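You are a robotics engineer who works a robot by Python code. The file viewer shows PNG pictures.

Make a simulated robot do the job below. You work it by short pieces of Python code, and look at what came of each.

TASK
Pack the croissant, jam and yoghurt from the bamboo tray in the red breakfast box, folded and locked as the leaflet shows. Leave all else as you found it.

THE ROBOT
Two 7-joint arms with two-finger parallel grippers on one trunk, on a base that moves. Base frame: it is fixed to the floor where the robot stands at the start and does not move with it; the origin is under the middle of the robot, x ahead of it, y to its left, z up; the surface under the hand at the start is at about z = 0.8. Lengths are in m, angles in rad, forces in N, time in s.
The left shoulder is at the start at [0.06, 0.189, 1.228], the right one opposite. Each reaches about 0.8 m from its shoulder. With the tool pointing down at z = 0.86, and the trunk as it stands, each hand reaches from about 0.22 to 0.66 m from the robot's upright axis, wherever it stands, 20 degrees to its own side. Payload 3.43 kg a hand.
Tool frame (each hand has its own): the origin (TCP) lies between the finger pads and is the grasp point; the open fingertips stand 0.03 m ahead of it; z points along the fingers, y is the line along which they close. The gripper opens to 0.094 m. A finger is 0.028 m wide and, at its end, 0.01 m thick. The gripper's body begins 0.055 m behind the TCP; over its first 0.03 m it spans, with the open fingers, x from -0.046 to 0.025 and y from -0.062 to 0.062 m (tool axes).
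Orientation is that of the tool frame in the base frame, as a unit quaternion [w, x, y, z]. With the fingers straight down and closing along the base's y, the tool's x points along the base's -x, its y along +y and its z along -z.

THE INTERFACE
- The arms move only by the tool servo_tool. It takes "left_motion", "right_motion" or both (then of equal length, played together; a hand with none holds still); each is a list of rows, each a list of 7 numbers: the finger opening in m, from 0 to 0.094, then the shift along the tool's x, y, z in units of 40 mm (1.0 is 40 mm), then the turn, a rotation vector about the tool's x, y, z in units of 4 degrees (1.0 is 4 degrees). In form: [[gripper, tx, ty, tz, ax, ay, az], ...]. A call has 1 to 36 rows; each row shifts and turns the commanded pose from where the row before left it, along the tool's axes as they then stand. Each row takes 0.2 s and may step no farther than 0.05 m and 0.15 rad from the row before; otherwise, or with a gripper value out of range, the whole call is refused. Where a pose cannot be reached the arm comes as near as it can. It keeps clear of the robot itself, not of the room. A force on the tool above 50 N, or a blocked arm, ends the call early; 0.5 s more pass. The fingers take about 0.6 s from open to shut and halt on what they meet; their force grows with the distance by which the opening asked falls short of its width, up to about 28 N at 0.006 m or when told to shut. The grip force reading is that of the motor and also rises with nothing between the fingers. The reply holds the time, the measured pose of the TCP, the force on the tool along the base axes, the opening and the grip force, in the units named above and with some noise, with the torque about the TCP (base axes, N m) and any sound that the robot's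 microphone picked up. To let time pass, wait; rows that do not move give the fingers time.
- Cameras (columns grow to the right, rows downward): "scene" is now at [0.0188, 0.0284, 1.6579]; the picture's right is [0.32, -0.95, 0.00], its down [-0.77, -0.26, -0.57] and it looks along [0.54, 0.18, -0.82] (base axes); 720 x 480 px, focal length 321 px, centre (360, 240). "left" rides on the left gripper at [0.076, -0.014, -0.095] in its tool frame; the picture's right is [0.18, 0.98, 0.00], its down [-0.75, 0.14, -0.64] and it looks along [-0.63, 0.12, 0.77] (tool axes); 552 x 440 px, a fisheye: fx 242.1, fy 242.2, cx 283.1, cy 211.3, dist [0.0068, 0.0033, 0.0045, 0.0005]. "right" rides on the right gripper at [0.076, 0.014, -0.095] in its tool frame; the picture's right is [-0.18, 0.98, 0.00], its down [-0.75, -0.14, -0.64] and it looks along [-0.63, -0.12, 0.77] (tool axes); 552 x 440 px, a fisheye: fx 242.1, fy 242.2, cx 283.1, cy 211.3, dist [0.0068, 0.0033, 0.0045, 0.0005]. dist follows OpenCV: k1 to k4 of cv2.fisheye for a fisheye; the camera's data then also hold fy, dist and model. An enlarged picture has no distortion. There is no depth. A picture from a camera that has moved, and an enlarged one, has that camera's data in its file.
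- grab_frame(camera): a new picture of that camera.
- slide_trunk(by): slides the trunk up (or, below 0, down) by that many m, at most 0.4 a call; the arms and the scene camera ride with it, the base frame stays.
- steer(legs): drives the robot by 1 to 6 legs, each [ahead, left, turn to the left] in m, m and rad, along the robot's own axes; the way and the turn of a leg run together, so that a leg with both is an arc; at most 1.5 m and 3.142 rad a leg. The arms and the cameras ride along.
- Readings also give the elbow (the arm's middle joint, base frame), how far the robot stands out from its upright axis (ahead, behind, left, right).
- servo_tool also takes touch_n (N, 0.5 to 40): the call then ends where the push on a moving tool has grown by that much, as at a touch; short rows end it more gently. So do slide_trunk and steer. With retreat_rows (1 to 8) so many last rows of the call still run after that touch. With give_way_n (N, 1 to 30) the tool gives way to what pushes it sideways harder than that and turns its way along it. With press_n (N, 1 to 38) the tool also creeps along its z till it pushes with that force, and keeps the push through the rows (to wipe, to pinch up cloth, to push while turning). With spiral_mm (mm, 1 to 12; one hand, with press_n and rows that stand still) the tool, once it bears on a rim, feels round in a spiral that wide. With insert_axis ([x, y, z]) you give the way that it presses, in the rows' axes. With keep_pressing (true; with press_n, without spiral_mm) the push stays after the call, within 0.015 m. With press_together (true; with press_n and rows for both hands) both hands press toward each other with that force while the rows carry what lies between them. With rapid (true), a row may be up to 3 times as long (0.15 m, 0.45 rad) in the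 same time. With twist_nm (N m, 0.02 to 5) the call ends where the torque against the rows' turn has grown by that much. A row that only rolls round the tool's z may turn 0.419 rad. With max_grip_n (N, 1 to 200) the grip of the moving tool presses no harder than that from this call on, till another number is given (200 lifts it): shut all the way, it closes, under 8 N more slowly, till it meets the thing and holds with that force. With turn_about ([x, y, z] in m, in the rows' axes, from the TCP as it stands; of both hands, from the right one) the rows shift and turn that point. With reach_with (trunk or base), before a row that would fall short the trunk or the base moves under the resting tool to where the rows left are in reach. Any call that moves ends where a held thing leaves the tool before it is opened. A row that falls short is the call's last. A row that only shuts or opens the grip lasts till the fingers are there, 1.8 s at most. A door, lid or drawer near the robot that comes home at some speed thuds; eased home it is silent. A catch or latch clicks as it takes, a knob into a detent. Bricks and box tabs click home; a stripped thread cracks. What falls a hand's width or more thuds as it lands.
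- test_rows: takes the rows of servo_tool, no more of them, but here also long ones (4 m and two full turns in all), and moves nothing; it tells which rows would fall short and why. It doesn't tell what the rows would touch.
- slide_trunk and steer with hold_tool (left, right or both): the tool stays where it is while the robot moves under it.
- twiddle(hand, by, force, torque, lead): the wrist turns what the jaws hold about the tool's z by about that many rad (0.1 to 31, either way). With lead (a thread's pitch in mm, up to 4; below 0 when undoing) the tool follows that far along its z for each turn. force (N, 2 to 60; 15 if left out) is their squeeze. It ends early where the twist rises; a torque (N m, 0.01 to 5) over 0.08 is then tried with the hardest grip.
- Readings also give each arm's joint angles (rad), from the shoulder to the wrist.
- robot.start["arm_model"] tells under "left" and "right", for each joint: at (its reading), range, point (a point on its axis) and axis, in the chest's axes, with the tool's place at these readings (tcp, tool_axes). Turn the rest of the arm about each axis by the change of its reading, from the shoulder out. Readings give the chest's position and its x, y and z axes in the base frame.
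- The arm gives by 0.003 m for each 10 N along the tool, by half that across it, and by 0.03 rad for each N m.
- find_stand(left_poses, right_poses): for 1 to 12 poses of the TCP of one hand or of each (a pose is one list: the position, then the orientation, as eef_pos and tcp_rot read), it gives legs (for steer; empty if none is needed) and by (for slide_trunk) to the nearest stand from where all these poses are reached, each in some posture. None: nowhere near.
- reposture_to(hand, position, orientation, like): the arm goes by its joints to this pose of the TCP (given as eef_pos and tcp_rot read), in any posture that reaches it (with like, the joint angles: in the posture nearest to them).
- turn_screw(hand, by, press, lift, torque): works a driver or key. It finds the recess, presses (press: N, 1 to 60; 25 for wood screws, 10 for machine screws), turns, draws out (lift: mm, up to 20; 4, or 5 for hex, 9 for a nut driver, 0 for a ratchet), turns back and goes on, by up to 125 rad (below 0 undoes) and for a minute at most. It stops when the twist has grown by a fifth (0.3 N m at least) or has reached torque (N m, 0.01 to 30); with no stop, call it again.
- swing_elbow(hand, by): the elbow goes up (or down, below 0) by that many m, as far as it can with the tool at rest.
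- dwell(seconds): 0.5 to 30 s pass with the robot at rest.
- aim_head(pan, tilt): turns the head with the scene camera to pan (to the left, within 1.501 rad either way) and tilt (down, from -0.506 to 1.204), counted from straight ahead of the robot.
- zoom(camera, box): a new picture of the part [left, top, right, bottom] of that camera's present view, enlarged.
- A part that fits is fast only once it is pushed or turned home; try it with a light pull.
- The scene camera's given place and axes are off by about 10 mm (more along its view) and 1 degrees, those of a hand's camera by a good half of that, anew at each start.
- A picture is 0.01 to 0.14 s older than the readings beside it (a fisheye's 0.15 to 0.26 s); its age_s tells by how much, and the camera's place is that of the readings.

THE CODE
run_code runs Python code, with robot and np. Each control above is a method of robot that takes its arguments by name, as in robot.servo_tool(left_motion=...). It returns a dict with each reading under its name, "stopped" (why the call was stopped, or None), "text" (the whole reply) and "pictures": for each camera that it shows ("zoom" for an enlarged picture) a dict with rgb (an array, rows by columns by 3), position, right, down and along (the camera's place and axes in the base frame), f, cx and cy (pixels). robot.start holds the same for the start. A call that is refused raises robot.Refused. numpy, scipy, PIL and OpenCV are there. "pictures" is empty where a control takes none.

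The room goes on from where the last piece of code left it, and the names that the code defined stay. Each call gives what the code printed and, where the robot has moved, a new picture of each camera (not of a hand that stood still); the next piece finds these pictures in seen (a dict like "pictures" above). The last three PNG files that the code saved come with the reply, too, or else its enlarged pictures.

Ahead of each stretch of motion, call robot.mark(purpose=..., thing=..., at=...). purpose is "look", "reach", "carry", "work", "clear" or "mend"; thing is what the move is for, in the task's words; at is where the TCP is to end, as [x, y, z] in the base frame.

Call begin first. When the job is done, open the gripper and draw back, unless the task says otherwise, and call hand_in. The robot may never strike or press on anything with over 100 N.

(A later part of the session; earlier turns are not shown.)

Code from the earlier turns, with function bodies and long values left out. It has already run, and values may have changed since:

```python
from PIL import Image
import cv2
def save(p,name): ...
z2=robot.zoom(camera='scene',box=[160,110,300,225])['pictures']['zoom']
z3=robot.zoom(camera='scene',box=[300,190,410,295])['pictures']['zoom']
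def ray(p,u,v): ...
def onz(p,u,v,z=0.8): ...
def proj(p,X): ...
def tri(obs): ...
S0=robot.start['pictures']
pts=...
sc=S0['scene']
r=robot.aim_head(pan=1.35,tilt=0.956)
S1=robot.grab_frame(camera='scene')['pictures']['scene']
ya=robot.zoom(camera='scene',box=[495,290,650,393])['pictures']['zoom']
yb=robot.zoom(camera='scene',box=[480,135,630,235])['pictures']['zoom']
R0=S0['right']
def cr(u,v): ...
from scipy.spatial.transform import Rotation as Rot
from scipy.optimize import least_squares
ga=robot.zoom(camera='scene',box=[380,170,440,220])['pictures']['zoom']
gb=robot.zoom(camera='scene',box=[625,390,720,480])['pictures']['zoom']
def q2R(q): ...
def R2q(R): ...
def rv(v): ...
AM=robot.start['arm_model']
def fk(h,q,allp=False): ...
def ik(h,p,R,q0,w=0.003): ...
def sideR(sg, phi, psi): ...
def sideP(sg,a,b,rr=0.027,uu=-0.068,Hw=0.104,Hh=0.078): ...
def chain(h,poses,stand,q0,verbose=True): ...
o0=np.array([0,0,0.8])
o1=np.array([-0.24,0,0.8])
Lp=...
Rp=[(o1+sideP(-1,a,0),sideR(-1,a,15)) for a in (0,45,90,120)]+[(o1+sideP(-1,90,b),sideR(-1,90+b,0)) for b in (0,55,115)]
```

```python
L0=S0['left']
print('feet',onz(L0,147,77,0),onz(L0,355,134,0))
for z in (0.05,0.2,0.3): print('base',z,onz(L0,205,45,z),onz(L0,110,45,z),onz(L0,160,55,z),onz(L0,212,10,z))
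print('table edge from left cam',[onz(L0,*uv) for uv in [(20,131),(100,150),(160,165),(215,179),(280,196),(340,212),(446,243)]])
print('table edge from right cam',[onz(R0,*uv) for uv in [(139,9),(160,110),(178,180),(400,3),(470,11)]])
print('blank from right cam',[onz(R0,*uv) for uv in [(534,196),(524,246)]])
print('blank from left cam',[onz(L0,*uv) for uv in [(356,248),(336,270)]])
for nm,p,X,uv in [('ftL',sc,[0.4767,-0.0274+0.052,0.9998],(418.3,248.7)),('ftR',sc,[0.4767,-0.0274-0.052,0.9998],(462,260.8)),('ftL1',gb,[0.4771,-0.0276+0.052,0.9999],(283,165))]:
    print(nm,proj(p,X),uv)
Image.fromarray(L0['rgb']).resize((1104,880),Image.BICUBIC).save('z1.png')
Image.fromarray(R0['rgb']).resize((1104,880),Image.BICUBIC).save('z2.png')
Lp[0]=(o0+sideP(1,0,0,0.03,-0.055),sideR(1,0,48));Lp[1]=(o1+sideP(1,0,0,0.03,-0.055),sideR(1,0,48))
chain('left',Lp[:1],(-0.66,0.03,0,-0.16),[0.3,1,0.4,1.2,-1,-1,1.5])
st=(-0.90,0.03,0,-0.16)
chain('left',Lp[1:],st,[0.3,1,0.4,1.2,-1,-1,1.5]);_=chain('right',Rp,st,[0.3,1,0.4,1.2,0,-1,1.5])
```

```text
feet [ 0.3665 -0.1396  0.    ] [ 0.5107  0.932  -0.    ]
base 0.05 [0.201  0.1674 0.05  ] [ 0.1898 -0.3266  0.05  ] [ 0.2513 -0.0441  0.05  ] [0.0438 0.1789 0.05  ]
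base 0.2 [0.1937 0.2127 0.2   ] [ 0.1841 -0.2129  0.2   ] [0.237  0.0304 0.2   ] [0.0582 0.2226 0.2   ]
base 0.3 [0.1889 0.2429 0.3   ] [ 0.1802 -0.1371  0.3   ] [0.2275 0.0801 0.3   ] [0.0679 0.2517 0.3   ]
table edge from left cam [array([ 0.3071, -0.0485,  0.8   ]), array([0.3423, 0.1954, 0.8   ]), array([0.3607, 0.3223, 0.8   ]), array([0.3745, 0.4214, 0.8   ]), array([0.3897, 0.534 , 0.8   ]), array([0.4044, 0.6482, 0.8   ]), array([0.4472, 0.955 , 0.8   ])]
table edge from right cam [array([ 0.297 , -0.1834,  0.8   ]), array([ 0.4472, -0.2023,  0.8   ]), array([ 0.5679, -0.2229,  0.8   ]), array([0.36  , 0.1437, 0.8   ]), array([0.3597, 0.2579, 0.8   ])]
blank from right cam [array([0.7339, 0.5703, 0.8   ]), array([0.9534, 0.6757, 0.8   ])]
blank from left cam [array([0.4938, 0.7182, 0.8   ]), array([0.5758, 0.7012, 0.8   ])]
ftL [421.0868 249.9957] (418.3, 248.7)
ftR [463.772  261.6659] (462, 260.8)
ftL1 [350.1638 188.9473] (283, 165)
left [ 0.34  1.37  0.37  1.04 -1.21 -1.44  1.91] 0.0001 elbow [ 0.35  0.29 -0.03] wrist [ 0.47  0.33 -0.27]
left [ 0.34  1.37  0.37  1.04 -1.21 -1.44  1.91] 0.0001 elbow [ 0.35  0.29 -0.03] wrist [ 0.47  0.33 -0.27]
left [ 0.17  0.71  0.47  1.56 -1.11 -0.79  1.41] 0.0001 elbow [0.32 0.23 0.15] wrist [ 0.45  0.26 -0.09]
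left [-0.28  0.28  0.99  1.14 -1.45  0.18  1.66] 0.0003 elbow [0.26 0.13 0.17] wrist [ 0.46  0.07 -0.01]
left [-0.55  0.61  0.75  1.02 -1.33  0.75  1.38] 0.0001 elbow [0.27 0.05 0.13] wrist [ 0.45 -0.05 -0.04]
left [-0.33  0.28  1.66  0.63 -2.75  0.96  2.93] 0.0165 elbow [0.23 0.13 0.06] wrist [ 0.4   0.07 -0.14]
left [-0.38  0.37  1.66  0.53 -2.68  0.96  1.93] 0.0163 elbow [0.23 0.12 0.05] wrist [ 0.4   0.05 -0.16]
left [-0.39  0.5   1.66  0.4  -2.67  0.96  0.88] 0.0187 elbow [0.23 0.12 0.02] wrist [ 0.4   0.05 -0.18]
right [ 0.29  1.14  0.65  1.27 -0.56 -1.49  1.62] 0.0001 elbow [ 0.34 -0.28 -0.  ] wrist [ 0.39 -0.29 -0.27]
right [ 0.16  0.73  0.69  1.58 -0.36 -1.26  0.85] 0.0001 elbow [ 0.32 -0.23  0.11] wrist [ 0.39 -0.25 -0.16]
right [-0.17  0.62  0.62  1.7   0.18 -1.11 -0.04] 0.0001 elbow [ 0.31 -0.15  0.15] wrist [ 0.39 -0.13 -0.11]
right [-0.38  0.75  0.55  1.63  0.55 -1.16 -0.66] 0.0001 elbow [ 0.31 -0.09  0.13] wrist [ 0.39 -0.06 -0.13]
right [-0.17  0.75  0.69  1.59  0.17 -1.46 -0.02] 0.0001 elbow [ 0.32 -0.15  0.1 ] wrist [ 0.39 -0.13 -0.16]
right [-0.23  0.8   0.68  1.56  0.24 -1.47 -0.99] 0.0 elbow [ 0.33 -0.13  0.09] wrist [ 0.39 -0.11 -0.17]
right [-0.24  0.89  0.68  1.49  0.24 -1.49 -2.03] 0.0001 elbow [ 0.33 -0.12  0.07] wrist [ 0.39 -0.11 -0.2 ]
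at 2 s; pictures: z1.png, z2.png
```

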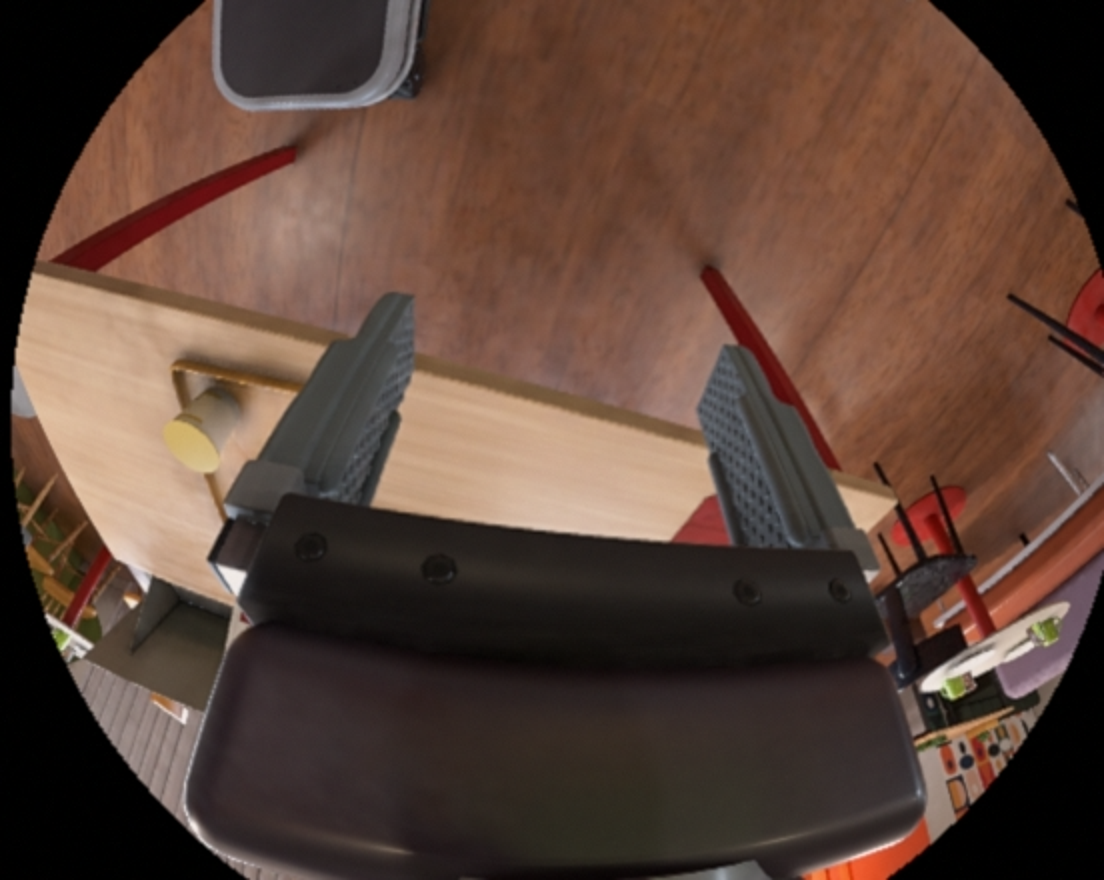

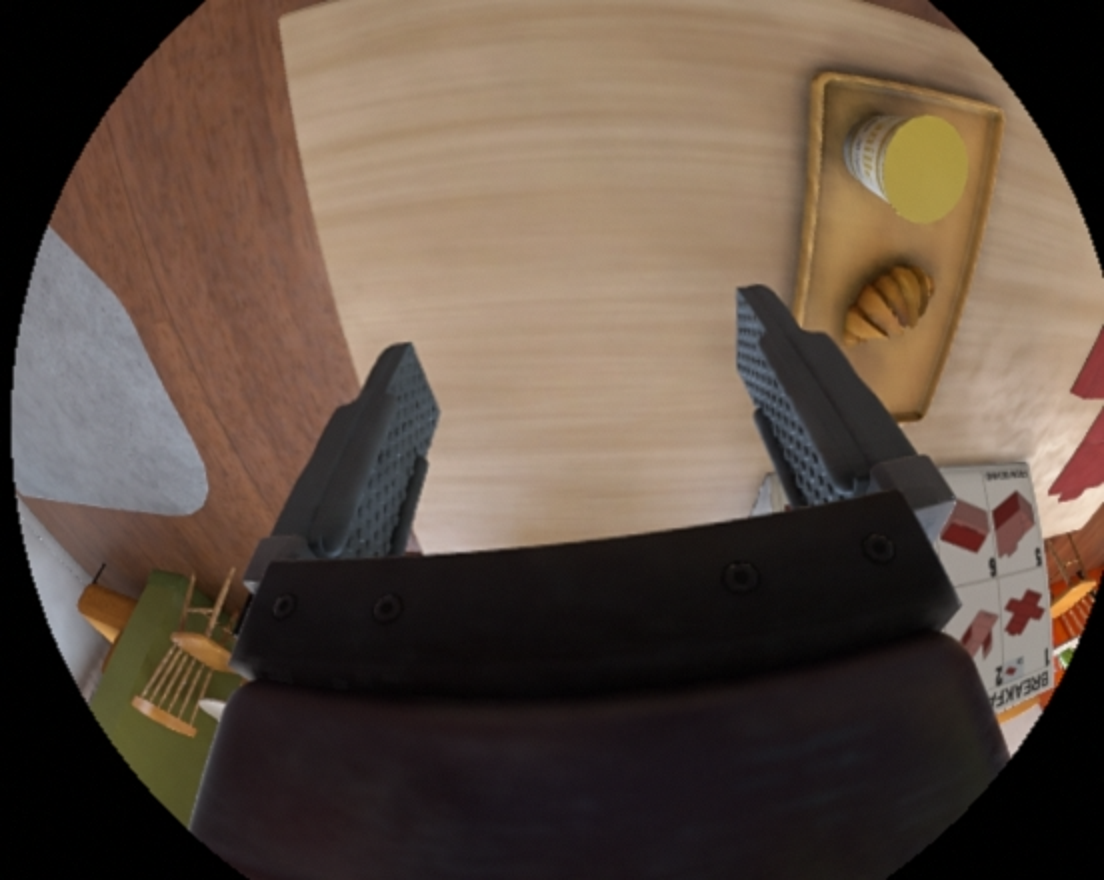

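```python
ST=dict(r)
def upd(r):
    for k,v in r.items():
        if k!='pictures': ST[k]=v
    return r
def brief(r=None):
    r=r or ST
    print('t',r['t'],'stopped',r.get('stopped'),'base',r['robot x, y, heading'],'chest',r['chest position'])
    for h in('left','right'):
        print(h,np.array(r[h+'_eef_pos']),np.array(r[h+'_tcp_rot']),'F',r[h+'_contact_force'],'M',r[h+'_moment'],'w',r[h+'_width'],'g',r[h+'_grip_force'],'q',r[h+'_joint angles'])
def leg_to(x,y,th):
    x0,y0,t0=ST['robot x, y, heading'];d=th-t0
    v=rv([0,0,-(t0+d/2)])@np.array([x-x0,y-y0,0]);s=np.sinc(d/2/np.pi)
    return [float(v[0]/s),float(v[1]/s),float(d)]
VIEWS=[]
def snap(cams=('scene','left','right'),tag=''):
    out={}
    for c_ in cams:
        p=robot.grab_frame(camera=c_)['pictures'][c_];p=dict(p);p['cam']=c_;p['tag']=tag;VIEWS.append(p);out[c_]=p
    return out
for c_ in S0: p=dict(S0[c_]);p['cam']=c_;p['tag']='s0';VIEWS.append(p)
p=dict(S1);p['cam']='scene';p['tag']='s1';VIEWS.append(p)
robot.mark(purpose="reach",thing="red breakfast box",at=[0.385,1.40,1.038])
upd(robot.aim_head(pan=0.0,tilt=0.9))
lg=leg_to(0.075,0.93,-0.15);print(lg)
r=upd(robot.steer(legs=[lg]));brief()
S2=snap(tag='s2')
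```

```text
[0.00214989637065492, 0.9354142863717922, -0.148]
t 8.8 stopped None base [0.0679, 0.9092, -0.15] chest [0.0717, 0.9098, 1.228]
left [0.3653 1.3788 1.0355] [-0.001  0.075  0.997 -0.001] F [0.4, -0.6, 0.5] M [0.0, -0.02, -0.02] w 0.0939 g 0.0 q [1.098, 0.267, 0.609, 1.716, -0.002, 0.55, -1.098]
right [0.5369 0.8131 1.0278] [-0.001  0.073  0.997 -0.001] F [-0.3, 0.1, -0.4] M [-0.01, -0.05, 0.02] w 0.094 g 0.2 q [-0.37, 0.682, 0.227, 1.543, 0.0, 0.689, 0.37]
at 9 s; pictures: scene, right, left
```

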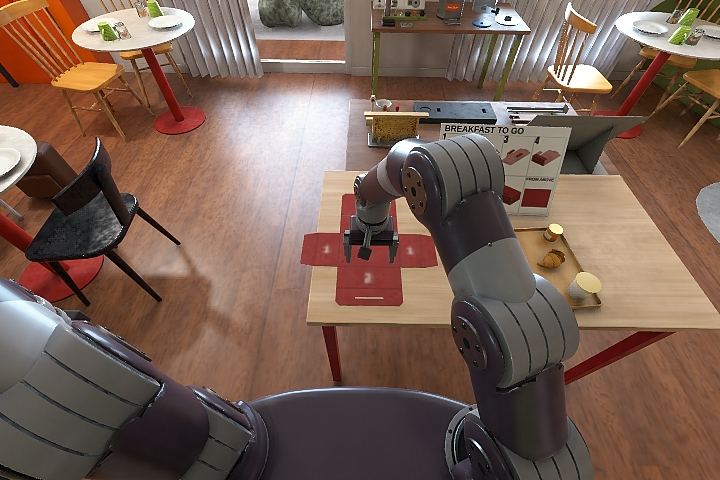

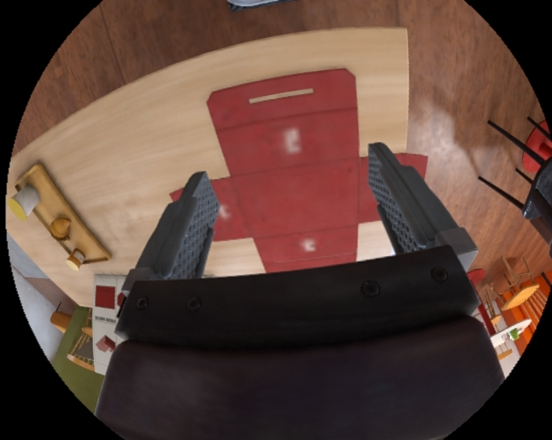

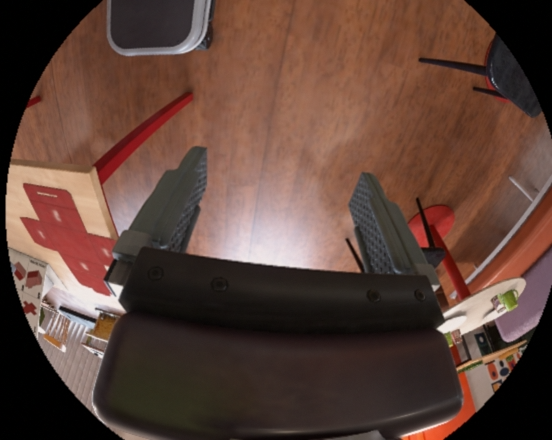

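```python
def zm(cam,box,name=None):
    p=dict(robot.zoom(camera=cam,box=list(box))['pictures']['zoom']);p['cam']=cam
    if name: save(p,name)
    return p
a1=zm('scene',[290,220,450,330],'z1.png')
a2=zm('right',[190,20,440,200],'z2.png')
a3=zm('left',[0,150,140,305],'z3.png')
for p in (a1,a2,a3): print(p['rgb'].shape,{k:v for k,v in p.items() if k!='rgb'})
```

```text
(480, 720, 3) {'position': array([0.0965, 0.907 , 1.6627]), 'right': array([-0.1485, -0.9889,  0.0006]), 'down': array([-0.7751,  0.1161, -0.6211]), 'along': array([ 0.6142, -0.0927, -0.7837]), 'f': 1400.8, 'cx': 316.4, 'cy': 87.3, 'age_s': 0.051, 'cam': 'scene'}
(552, 552, 3) {'position': array([0.4638, 0.8378, 1.1235]), 'right': array([ 0.3255,  0.9455, -0.0007]), 'down': array([ 0.7258, -0.2493,  0.6412]), 'along': array([ 0.606 , -0.2093, -0.7674]), 'f': 362.9, 'cx': 188.3, 'cy': 505.8, 'age_s': 0.179, 'cam': 'right'}
(552, 552, 3) {'position': array([0.288 , 1.3768, 1.1331]), 'right': array([-0.0375,  0.9993,  0.0004]), 'down': array([0.768 , 0.0286, 0.6399]), 'along': array([ 0.6394,  0.0242, -0.7684]), 'f': 128.7, 'cx': 275.8, 'cy': 275.8, 'age_s': 0.235, 'cam': 'left'}
at 9 s; pictures: z1.png, z2.png, z3.png
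```

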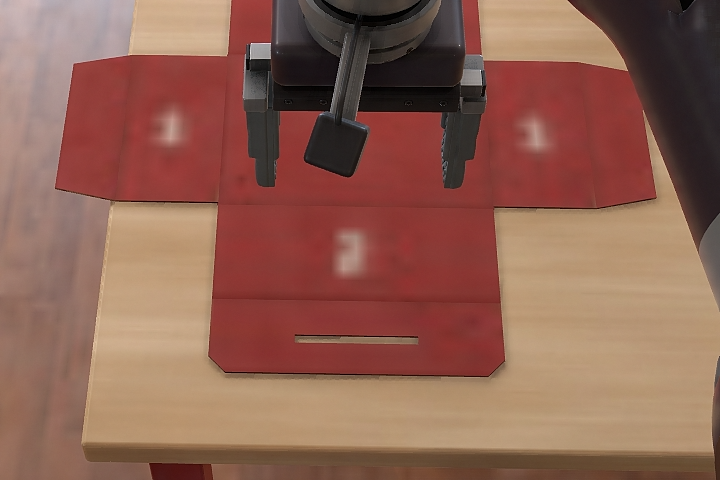

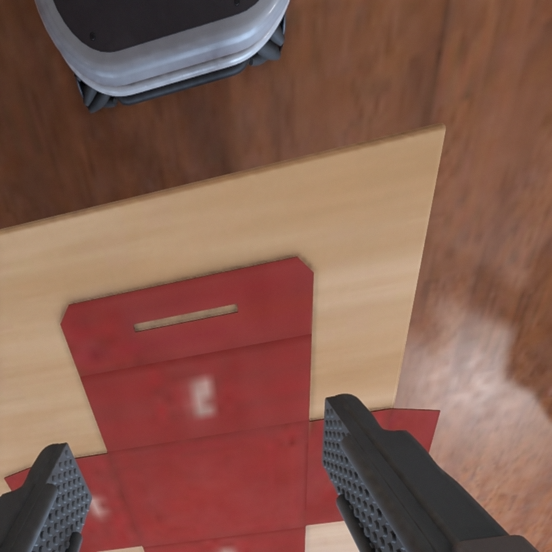

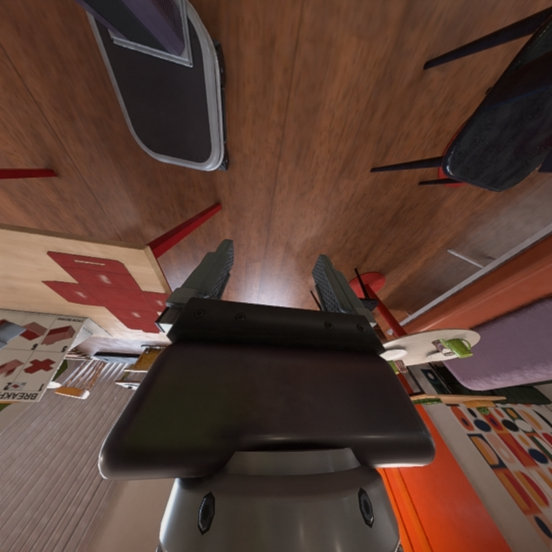

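```python
def projN(p,X):
    X=np.asarray(X)-np.array(p['position'])
    M=np.array([p['right'],p['down'],p['along']]);c=X@M.T
    if p.get('dist') is not None and np.any(np.array(p['dist'])!=0):
        r=np.hypot(c[...,0],c[...,1])+1e-12; t=np.arctan2(r,c[...,2]);k=p['dist']
        td=t*(1+k[0]*t**2+k[1]*t**4+k[2]*t**6+k[3]*t**8)
        return np.stack([p['cx']+p['f']*td*c[...,0]/r,p['cy']+p.get('fy',p['f'])*td*c[...,1]/r],-1)
    z=np.where(c[...,2]>1e-3,c[...,2],1e-6)
    return np.stack([p['cx']+p['f']*c[...,0]/z,p['cy']+p.get('fy',p['f'])*c[...,1]/z],-1)
def ortho(p,O,e1,e2,n1,n2,res):
    g1,g2=np.meshgrid(np.arange(n1)*res,np.arange(n2)*res)
    X=np.array(O)+g1[...,None]*np.array(e1)+g2[...,None]*np.array(e2)
    uv=projN(p,X).astype(np.float32)
    H,Wd=p['rgb'].shape[:2]
    ok=(uv[...,0]>1)&(uv[...,0]<Wd-2)&(uv[...,1]>1)&(uv[...,1]<H-2)
    if p.get('dist') is not None: ok&=np.hypot(uv[...,0]-p['cx'],uv[...,1]-p['cy'])<255
    im=cv2.remap(np.ascontiguousarray(p['rgb']),np.clip(uv[...,0],-10,3000),np.clip(uv[...,1],-10,3000),cv2.INTER_CUBIC)
    im[~ok]=0
    return im,ok
def floor_matches(views,O=(-0.8,-1.2,0),n=560,res=0.007,hw=18,sr=14,thr=0.72):
    ims=[]
    for p in views:
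        im,ok=ortho(p,O,(1,0,0),(0,1,0),n,n,res)
        f=im.astype(np.float32);g=f.mean(2)
        wood=ok&(f[...,0]>1.12*f[...,1])&(f[...,1]>1.02*f[...,2])&(f[...,0]<190)&(f[...,1]>35)&(f[...,1]<135)&(f[...,0]<2.1*f[...,1])
        g=cv2.GaussianBlur(g,(0,0),1.0)-cv2.GaussianBlur(g,(0,0),6)
        ims.append((g,cv2.blur(wood.astype(np.float32),(2*hw+9,2*hw+9))>0.97))
    out=[]
    for i in range(len(views)):
        for j in range(i+1,len(views)):
            gi,mi=ims[i];gj,mj=ims[j];cnt=0
            for y in range(hw+sr,n-hw-sr,20):
                for x in range(hw+sr,n-hw-sr,20):
                    if not(mi[y,x] and mj[y,x]): continue
                    T=gi[y-hw:y+hw+1,x-hw:x+hw+1]
                    gy,gx=np.gradient(T);ev=np.linalg.eigvalsh([[np.sum(gx*gx),np.sum(gx*gy)],[np.sum(gx*gy),np.sum(gy*gy)]])
                    if ev[0]<0.15*ev[1]: continue
                    C=cv2.matchTemplate(gj[y-hw-sr:y+hw+sr+1,x-hw-sr:x+hw+sr+1],T,cv2.TM_CCOEFF_NORMED)
                    _,mx,_,(a,b)=cv2.minMaxLoc(C)
                    if mx<thr or a in(0,2*sr) or b in(0,2*sr): continue
                    da=0.5*(C[b,a-1]-C[b,a+1])/(C[b,a-1]-2*C[b,a]+C[b,a+1]);db=0.5*(C[b-1,a]-C[b+1,a])/(C[b-1,a]-2*C[b,a]+C[b+1,a])
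                    Xi=np.array(O)+[x*res,y*res,0];Xj=Xi+[(a+da-sr)*res,(b+db-sr)*res,0]
                    out.append((views[i],projN(views[i],Xi),views[j],projN(views[j],Xj)));cnt+=1
            if cnt: print(views[i]['cam'],views[i]['tag'],views[j]['cam'],views[j]['tag'],cnt)
    return out
FM=floor_matches(VIEWS,thr=0.62)
Image.fromarray(S2['left']['rgb']).crop((0,150,140,305)).resize((840,930),Image.BICUBIC).save('z1.png')
Image.fromarray(S2['right']['rgb']).crop((0,140,140,290)).resize((840,900),Image.BICUBIC).save('z2.png')
a4=zm('scene',[510,205,630,315],'z3.png')
```

```text
scene s0 left s0 1
scene s0 scene s1 20
scene s0 scene s2 15
scene s0 left s2 1
scene s0 right s2 7
left s0 scene s1 22
left s0 left s2 31
left s0 right s2 2
scene s1 scene s2 14
scene s1 left s2 20
scene s1 right s2 4
scene s2 left s2 1
scene s2 right s2 6
at 9 s; pictures: z1.png, z2.png, z3.png
```

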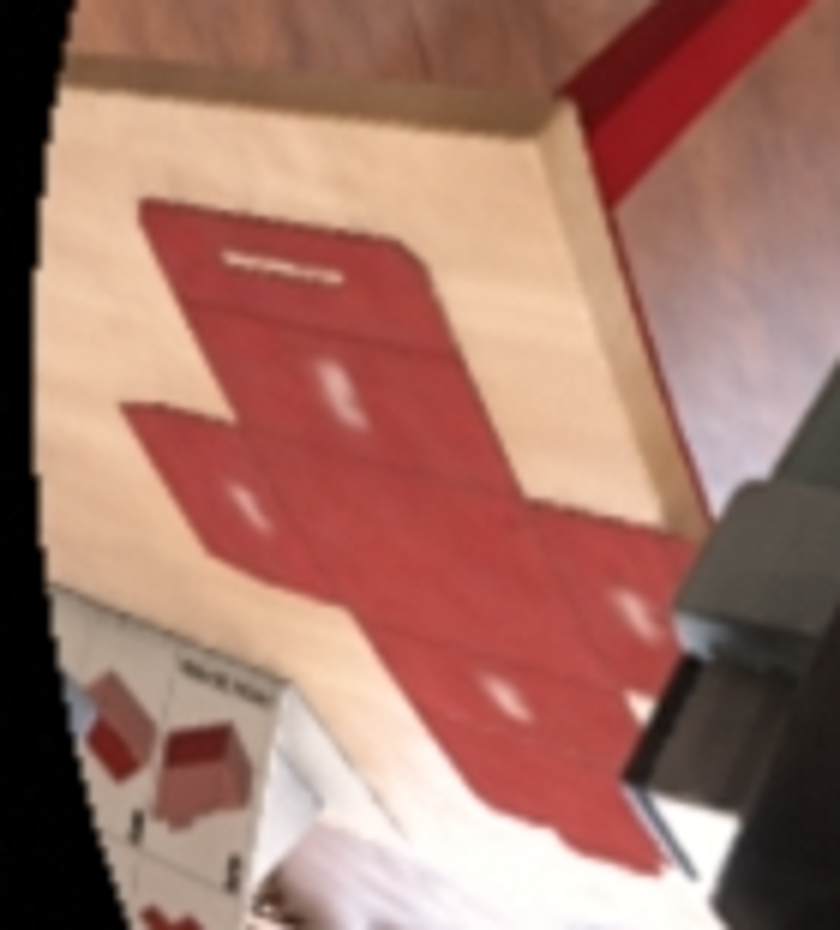

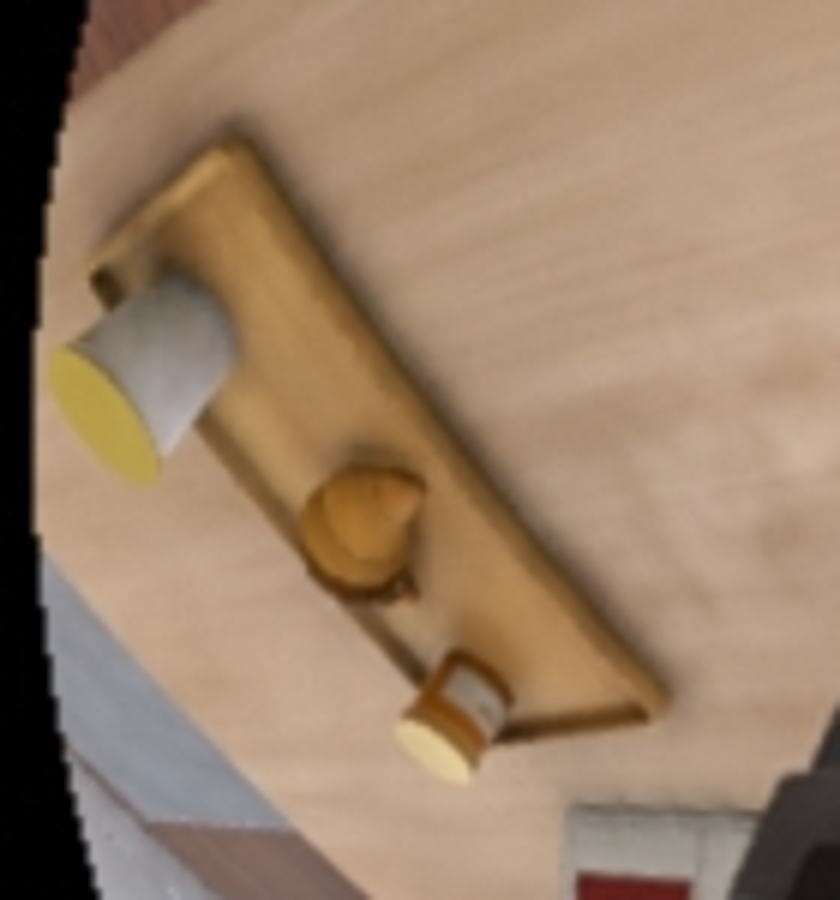

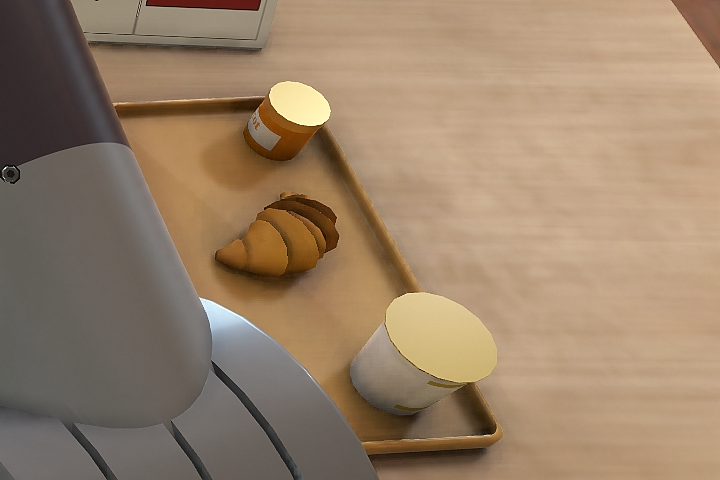

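```python
def V(cam,tag): return [p for p in VIEWS if p['cam']==cam and p['tag']==tag][0]
for p,c_,t_ in [(z2,'scene','s0'),(z3,'scene','s0'),(ya,'scene','s1'),(yb,'scene','s1'),(gb,'scene','s1'),(a1,'scene','s2'),(a2,'right','s2'),(a4,'scene','s2')]:
    p['cam']=c_;p['tag']=t_
OBS=[]   # (view,u,v,name,sigma_px)
def add(p,d,s=1.5,f=lambda u,v:(u,v)):
    for k,uv in d.items(): OBS.append((p,*f(*uv),k,s))
add(z2,{k:v for k,v in pts.items() if k not in('lipL','lipR')},1.5)
add(a1,{'bFL':(218,203),'bFR':(495,208),'bBL':(227,56),'LwF':(112,200),'LfF':(55,188),'LfB':(73,64),'LwB':(131,55),'RwF':(598,208),'RfF':(656,198),'RwB':(579,63),'lipcL':(208,355),'lipendL':(224,372),'lipendR':(489,376),'lipcR':(505,361),'slot1':(295,335),'slot2':(418,337),'slot3':(419,345),'slot4':(295,343),'T_FL':(83,443)},1.2)
add(a2,{'bFL':(309,420),'bFR':(107,452),'bBL':(305,526),'bBR':(144,546),'lipcL':(314,272),'lipendL':(297,256),'lipendR':(69,304),'lipcR':(61,323),'slot4':(236,304),'slot1':(238,311),'slot3':(133,324),'slot2':(135,332),'LwF':(391,408),'LfF':(440,410),'RfF':(4,478),'T_FL':(445,127)},1.2)
add(yb,{'bBR':(304,320),'bFR':(121,327),'RfF':(189,459),'RfB':(353,452),'bBL':(207,131),'lidcR':(546,296),'lidcL':(425,124),'tabR0':(518,250)},1.5)
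add(V('left','s2'),{'bFL':(523,498),'bFR':(236,422),'bBR':(344,606),'bBL':(627,691),'RfF':(120,406),'RfB':(209,552),'lipendR':(141,200),'lipendL':(398,240),'T_FL':(538,139)},0.7,lambda u,v:((u+.5)/6-.5,150+(v+.5)/6-.5))
add(V('right','s2'),{'_yog':(104,415),'_jam':(435,752),'_t1':(229,148),'_t4':(662,706)},0.8,lambda u,v:((u+.5)/6-.5,140+(v+.5)/6-.5))
add(a4,{'_yog':(441,337),'_jam':(300,104),'_t2':(498,436)},2)
add(z3,{'_yog':(359,317),'_jam':(492.5,98),'_t1':(171,354),'_t2':(399,447),'_t4':(353,46)},2)
add(ya,{'_yog':(257,288),'_jam':(619,260),'_t1':(44,124),'_t2':(164,422),'_t4':(505,62)},2)
add(V('right','s0'),{'_yog':cr(332,258),'_t1':cr(484,138),'_t2':cr(116,70),'_t4':cr(322,756),'T_FR':(139.5,9),'RfF':(534.5,196)},0.8)
add(V('scene','s0'),{'T_FR':(472,365.5)},0.8)
CAL={k:np.zeros(6) for k in('scene','left','right')}
def fix(p,cal=None,dv=None):
    e=(cal or CAL)[p['cam']]
    M=np.array([p['right'],p['down'],p['along']]).T
    U,_,Vt=np.linalg.svd(M);M=U@Vt
    q=dict(p);pos=np.array(p['position'])+M@e[3:];M=M@rv(e[:3])
    if dv is not None: pos=pos+dv[3:];M=rv(dv[:3])@M
    q.update(position=pos,right=M[:,0],down=M[:,1],along=M[:,2]);return q
KNOWN=[]  # (view,u,v,X,sigma)
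def tp(pos,q,x): return np.array(pos)+q2R(q)@np.array(x)
KNOWN+= [(a1,265,184,tp(ST['right_eef_pos'],ST['right_tcp_rot'],[0.002,0.052,0.03]),4),(a1,454,186,tp(ST['right_eef_pos'],ST['right_tcp_rot'],[0.002,-0.052,0.03]),4),(gb,283,165,[0.4751,0.0244,0.9999],9)]
def BA(verbose=True):
    global CAL,PT,ZT
    names=sorted({o[3] for o in OBS});cams=['scene','left','right']
    vk=sorted({(o[0]['cam'],o[0]['tag']) for o in OBS}|{(m[k]['cam'],m[k]['tag']) for m in FM for k in(0,2)}|{(o[0]['cam'],o[0]['tag']) for o in KNOWN})
    allv={id(p):p for p in [o[0] for o in OBS]+[m[k] for m in FM for k in(0,2)]+[o[0] for o in KNOWN]}
    rays={}
    def cray(p,u,v):
        k=(id(p),u,v)
        if k not in rays: rays[k]=np.array([p['right'],p['down'],p['along']])@ray(p,u,v)[1]
        return rays[k]
    def un(x): return {c_:x[6*i:6*i+6] for i,c_ in enumerate(cams)},x[18],{k:x[19+6*i:25+6*i] for i,k in enumerate(vk)}
    def f(x,ret=False):
        cal,zt,dv=un(x);F={i:fix(p,cal,dv[(p['cam'],p['tag'])]) for i,p in allv.items()}
        M={i:np.array([p['right'],p['down'],p['along']]).T for i,p in F.items()}
        res=[];P={}
        for n in names:
            ob=[o for o in OBS if o[3]==n];A=np.zeros((3,3));b=np.zeros(3);ls=[]
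            for p,u,v,_,s in ob:
                o=F[id(p)]['position'];d=M[id(p)]@cray(p,u,v)
                w=p['f']/s/((o[2]-0.8+0.02)/max(abs(d[2]),0.15)) if not n.startswith('*') else p['f']/s/0.5
                Q=(np.eye(3)-np.outer(d,d))*w*w;A+=Q;b+=Q@o;ls.append((o,d,w))
            if n[0] not in '_*':
                z=zt+(0 if n.startswith('T_') else 0.0015);A[2,2]+=1/0.0006**2;b[2]+=z/0.0006**2
            X=np.linalg.solve(A,b);P[n]=X
            for o,d,w in ls: res+=list(np.cross(X-o,d)*w)
            if n[0] not in '_*': res.append((X[2]-z)/0.0006)
        for p,uv,q,uw in FM:
            a=[]
            for pp,w in((p,uv),(q,uw)):
                o=F[id(pp)]['position'];d=M[id(pp)]@cray(pp,w[0],w[1]);a.append(o-d*o[2]/d[2])
            res+=list((a[0]-a[1])[:2]/0.006)
        for p,u,v,X,s in KNOWN: res+=list((projN(F[id(p)],X)-[u,v])/s)
        if ret: return P,np.array(res)
        for c_ in cams:
            k=1 if c_=='scene' else 0.55
            res+=list(cal[c_]/(k*np.array([.015,.015,.015,.008,.008,.012])))
        for k in vk: res+=list(dv[k]/np.array([.001,.001,.001,.001,.001,.0008]))
        res.append((zt-0.8)/0.02)
        return np.array(res)
    x0=np.r_[CAL['scene'],CAL['left'],CAL['right'],0.8,np.zeros(6*len(vk))]
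    s=least_squares(f,x0,loss='soft_l1',f_scale=1.5,x_scale=0.003,max_nfev=25)
    CAL,ZT,dv=un(s.x);PT,res=f(s.x,True)
    sd=np.sqrt(np.diag(np.linalg.inv(s.jac.T@s.jac)))
    if verbose:
        for i,c_ in enumerate(cams): print(c_,CAL[c_],'sd',sd[6*i:6*i+6])
        print('ZT',ZT,sd[18],'rms',np.sqrt(np.mean(res**2)),'med',np.median(abs(res)))
import time;t0=time.time();BA();print(time.time()-t0)
def frame(W):
    c=(W['bFL']+W['bFR']+W['bBR']+W['bBL'])/4
    ey=W['LfF']-W['RfF']+W['LfB']-W['RfB']+W['lipcL']-W['lipcR'];ey[2]=0;ey/=np.linalg.norm(ey)
    return c,np.array([ey[1],-ey[0],0]),ey
c,ex,ey=frame(PT);print(c,np.degrees(np.arctan2(ex[1],ex[0])))
for k in PT: print(k,PT[k],np.array([(PT[k]-c)@ex,(PT[k]-c)@ey]))
```

```text
scene [-0.0165  0.0057 -0.0109 -0.0017 -0.0036 -0.0038] sd [0.0012 0.0012 0.0014 0.0014 0.0018 0.0026]
left [-0.0051 -0.0005  0.0077  0.003   0.0064 -0.0068] sd [0.0025 0.0016 0.0018 0.0027 0.0024 0.0028]
right [ 0.0071 -0.0045 -0.002  -0.0004  0.0073 -0.0005] sd [0.0024 0.0016 0.0019 0.0014 0.0017 0.0023]
ZT 0.8045067465424796 0.0020050615626444764 rms 1.61727920953302 med 0.1536466818208848
6.537799119949341
[0.7079 0.7811 0.806 ] -8.595728902484142
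LfB [0.799  0.9905 0.8059] [0.0588 0.2207]
LfF [0.6841 1.0083 0.806 ] [-0.0575  0.2212]
LwB [0.8016 0.9452 0.806 ] [0.0681 0.1763]
LwF [0.6679 0.9669 0.8059] [-0.0673  0.1777]
RfB [0.7302 0.5545 0.806 ] [ 0.056  -0.2207]
RfF [0.6225 0.5699 0.805 ] [-0.0528 -0.2216]
RwB [0.7471 0.5964 0.806 ] [ 0.0664 -0.1767]
RwF [0.6129 0.6177 0.8062] [-0.0695 -0.1757]
T_FL [0.4841 0.9969 0.8043] [-0.2535  0.18  ]
T_FR [ 0.2999 -0.1864  0.8045] [-0.2588 -1.0175]
_jam [0.6716 0.1618 0.8565] [ 0.0567 -0.6177]
_t1 [0.4222 0.3062 0.8204] [-0.2114 -0.5122]
_t2 [0.4098 0.1427 0.8194] [-0.1993 -0.6757]
_t4 [0.7139 0.2833 0.8198] [ 0.0804 -0.4913]
_yog [0.4604 0.1877 0.8749] [-0.156  -0.6236]
bBL [0.7917 0.87   0.8058] [0.0696 0.1004]
bBR [0.7609 0.6712 0.806 ] [ 0.0689 -0.1007]
bFL [0.6552 0.8912 0.8061] [-0.0685  0.1011]
bFR [0.6236 0.6918 0.8062] [-0.0699 -0.1008]
lidL [0.8705 0.8549 0.806 ] [0.1497 0.0973]
lidR [0.8366 0.657  0.806 ] [ 0.1458 -0.1034]
lidcL [0.9686 0.8412 0.806 ] [0.2488 0.0984]
lidcR [0.9442 0.6498 0.806 ] [ 0.2533 -0.0945]
lidendL [0.9784 0.8271 0.806 ] [0.2606 0.0859]
lidendR [0.9521 0.6561 0.806 ] [ 0.2602 -0.087 ]
lipcL [0.5347 0.9102 0.806 ] [-0.1905  0.1018]
lipcR [0.5028 0.7119 0.806 ] [-0.1924 -0.099 ]
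lipendL [0.5207 0.9004 0.806 ] [-0.2029  0.0901]
lipendR [0.4934 0.7252 0.8061] [-0.2037 -0.0873]
slot1 [0.5414 0.8501 0.8061] [-0.1749  0.0433]
slot2 [0.5285 0.7667 0.806 ] [-0.1752 -0.041 ]
slot3 [0.5224 0.7674 0.8061] [-0.1814 -0.0412]
slot4 [0.5357 0.8506 0.8061] [-0.1806  0.043 ]
tabL0 [0.9715 0.7801 0.806 ] [0.2609 0.0385]
tabL1 [0.9856 0.7788 0.806 ] [0.275  0.0392]
tabL2 [0.9933 0.7671 0.806 ] [0.2844 0.0288]
tabR0 [0.9589 0.7007 0.806 ] [ 0.2602 -0.042 ]
tabR1 [0.9724 0.6992 0.806 ] [ 0.2739 -0.0414]
tabR2 [0.9844 0.7075 0.806 ] [ 0.2845 -0.0314]
at 9 s; pictures: none, as the robot has not moved
```

```python
Hw,Hh,Hf=0.1007,0.0763,0.0445
Dp=0.0692
BOX=dict(o=np.array([c[0],c[1],ZT+0.001]),R=np.c_[ex,ey,[0,0,1]])
def B(p,R=None,box=None):
    b=box or BOX
    P=b['o']+b['R']@np.array(p,float)
    return P if R is None else (P,b['R']@R)
def toB(P,box=None):
    b=box or BOX
    return b['R'].T@(np.array(P)-b['o'])
def cur(h): return np.array(ST[h+'_eef_pos']),q2R(ST[h+'_tcp_rot'])
def chest(): return np.array(ST['chest position']),np.array(ST['chest axes']).T
def ikW(h,P,R,q0=None,dz=0):
    o,C=chest();o=o+[0,0,dz]
    return ik(h,C.T@(P-o),C.T@R,np.array(ST[h+'_joint angles']) if q0 is None else np.array(q0))
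def fkW(h,q):
    o,C=chest();p,R,P=fk(h,q,True);return o+C@p,C@R,o+P@C.T
RL=sideR(1,0,42);pinL=np.array([-0.036,0.196,0])-0.03*RL[:,2]
preL=B(pinL-0.065*RL[:,2]+[0,0,0.12],RL)
qg,e=ikW('left',*preL,q0=[0.3,1.1,0.5,1.3,-1.2,-1.4,1.8]);print(qg,e,pinL)
print(ikW('left',*B(pinL+[0,0,0.12],RL),q0=qg))
q0=np.array(ST['left_joint angles'])
for s in np.linspace(0,1,9):
    p,R,P=fkW('left',q0+(qg-q0)*s);print(round(s,2),toB(p),R[:,2],'cam',toB(p+R@[0.084,-0.014,-0.105]))
```

```text
[ 0.4885  1.3481  0.5008  1.1313 -1.2279 -1.5166  1.7233] 3.631862288421953e-05 [-0.0583  0.2161  0.    ]
(array([ 0.336 ,  1.4077,  0.4363,  1.0406, -1.0852, -1.4493,  1.798 ]), np.float64(1.8194865625226245e-05))
0.0 [-0.4287  0.5377  0.2339] [-0.0009  0.001  -1.    ] cam [-0.5126  0.5236  0.339 ]
0.12 [-0.3808  0.5813  0.2057] [ 0.1013  0.191  -0.9764] cam [-0.4692  0.5359  0.2972]
0.25 [-0.3163  0.6045  0.1826] [ 0.278   0.3002 -0.9125] cam [-0.4149  0.5399  0.2489]
0.38 [-0.2434  0.6005  0.1635] [ 0.4912  0.3006 -0.8176] cam [-0.3521  0.5295  0.2011]
0.5 [-0.173   0.5668  0.1474] [ 0.6917  0.1859 -0.6978] cam [-0.2888  0.4983  0.1608]
0.62 [-0.1168  0.5063  0.1344] [ 0.8307 -0.0251 -0.5561] cam [-0.2374  0.4452  0.1334]
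0.75 [-0.0844  0.427   0.1251] [ 0.8722 -0.2917 -0.3926] cam [-0.2105  0.3782  0.1214]
0.88 [-0.0811  0.3404  0.1202] [ 0.8026 -0.5595 -0.2068] cam [-0.2135  0.3132  0.1234]
1.0 [-0.1066  0.2596  0.12  ] [ 0.6348 -0.7726 -0.0002] cam [-0.2408  0.2674  0.134 ]
at 9 s; pictures: none, as the robot has not moved
```

```python
robot.mark(purpose="reach",thing="left side flap of the box",at=[float(x) for x in B(pinL)])
r=upd(robot.reposture_to(hand='left',position=[float(x) for x in preL[0]],orientation=[float(x) for x in R2q(preL[1])],like=[float(x) for x in qg]));brief()
S3=snap(('left',),tag='s3')
r=upd(robot.slide_trunk(by=-0.12));brief()
S4=snap(tag='s4')
print(toB(cur('left')[0]),toB(cur('right')[0]))
save(S3['left'],'z1.png')
```

```text
t 12.7 stopped None base [0.0679, 0.9092, -0.15] chest [0.0723, 0.9112, 1.2276]
left [0.6417 1.0537 0.9261] [-0.24   0.24  -0.665  0.665] F [0.1, 0.1, 0.1] M [0.02, -0.02, -0.03] w 0.0939 g 0.1 q [0.483, 1.358, 0.452, 1.194, -1.216, -1.525, 1.696]
right [0.5372 0.8155 1.0278] [-0.001  0.073  0.997 -0.001] F [-0.6, 1.0, 0.7] M [0.0, 0.01, -0.01] w 0.094 g 0.1 q [-0.372, 0.661, 0.265, 1.52, -0.002, 0.693, 0.374]
t 15.1 stopped None base [0.0679, 0.9092, -0.15] chest [0.0708, 0.9107, 1.1103]
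left [0.6405 1.0533 0.8059] [-0.241  0.24  -0.665  0.665] F [-0.1, 0.4, 0.0] M [-0.03, 0.01, -0.01] w 0.0939 g 0.1 q [0.483, 1.342, 0.506, 1.143, -1.218, -1.52, 1.71]
right [0.5373 0.8133 0.9089] [-0.001  0.073  0.997 -0.001] F [-0.5, -0.7, -0.4] M [-0.01, -0.01, -0.03] w 0.094 g 0.2 q [-0.372, 0.658, 0.278, 1.515, -0.002, 0.691, 0.372]
[-0.1073  0.2591  0.0004] [-0.1735  0.0064  0.1034]
at 15 s; pictures: scene, right, left, z1.png
```

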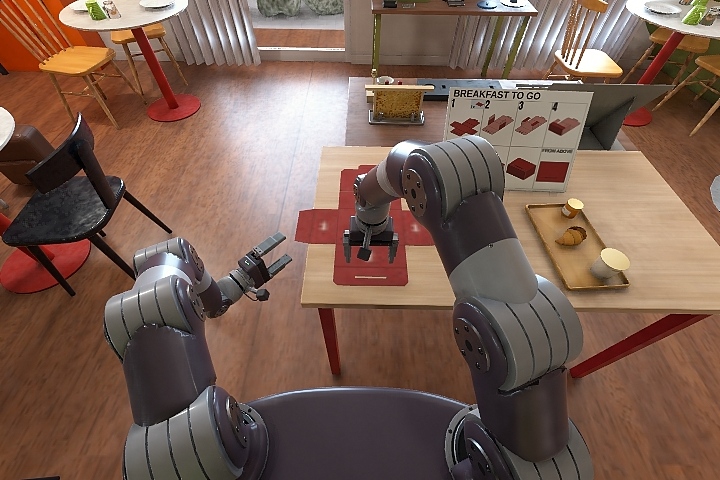

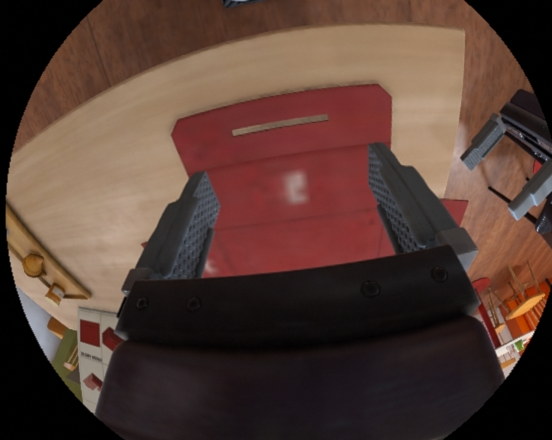

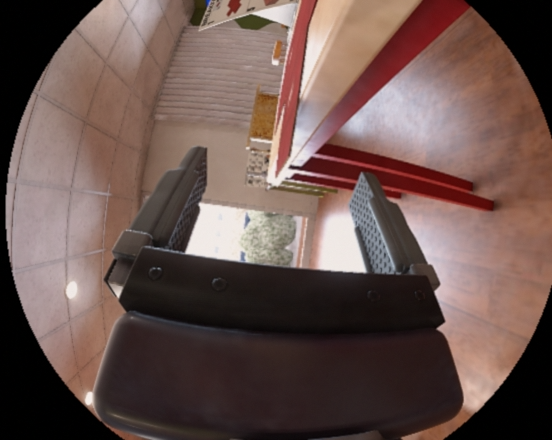

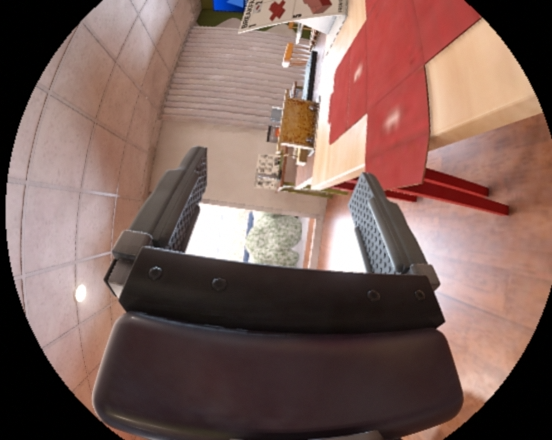

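```python
from PIL import ImageDraw
def overlay(p,P,name,lines=(),scale=1,col=(0,255,0)):
    q=fix(p);im=Image.fromarray(np.asarray(p['rgb']))
    if scale!=1: im=im.resize((int(im.width*scale),int(im.height*scale)),Image.BICUBIC)
    d=ImageDraw.Draw(im)
    for X in P:
        u,v=(projN(q,X)+.5)*scale-.5;d.line([u-4,v,u+4,v],fill=col);d.line([u,v-4,u,v+4],fill=col)
    for a,b in lines:
        uv=(projN(q,np.linspace(a,b,20))+.5)*scale-.5;d.line([tuple(x) for x in uv],fill=(0,255,255))
    im.save(name)
b1=zm('left',[170,90,400,260]);b1['tag']='s4'
P,R=cur('left')
overlay(b1,[PT[k] for k in('LfF','LfB','LwF','LwB','lidcL','bFL')]+[P+R@[x,y,0.03] for x in(-0.006,0.006) for y in(-0.047,0.047)],'z1.png',scale=2)
b2=zm('right',[420,100,552,250]);b2['tag']='s4'
overlay(b2,[PT[k] for k in('LfF','LfB','LwF','LwB')]+[P+R@[x,y,0.03] for x in(-0.006,0.006) for y in(-0.047,0.047)],'z2.png',scale=2)
b3=zm('scene',[225,190,345,310]);b3['tag']='s4'
overlay(b3,[PT[k] for k in('LfF','LfB','LwF','LwB','T_FL')]+[P+R@[x,y,0.03] for x in(-0.006,0.006) for y in(-0.047,0.047)],'z3.png',scale=1.5)
```

```text
at 15 s; pictures: z1.png, z2.png, z3.png
```

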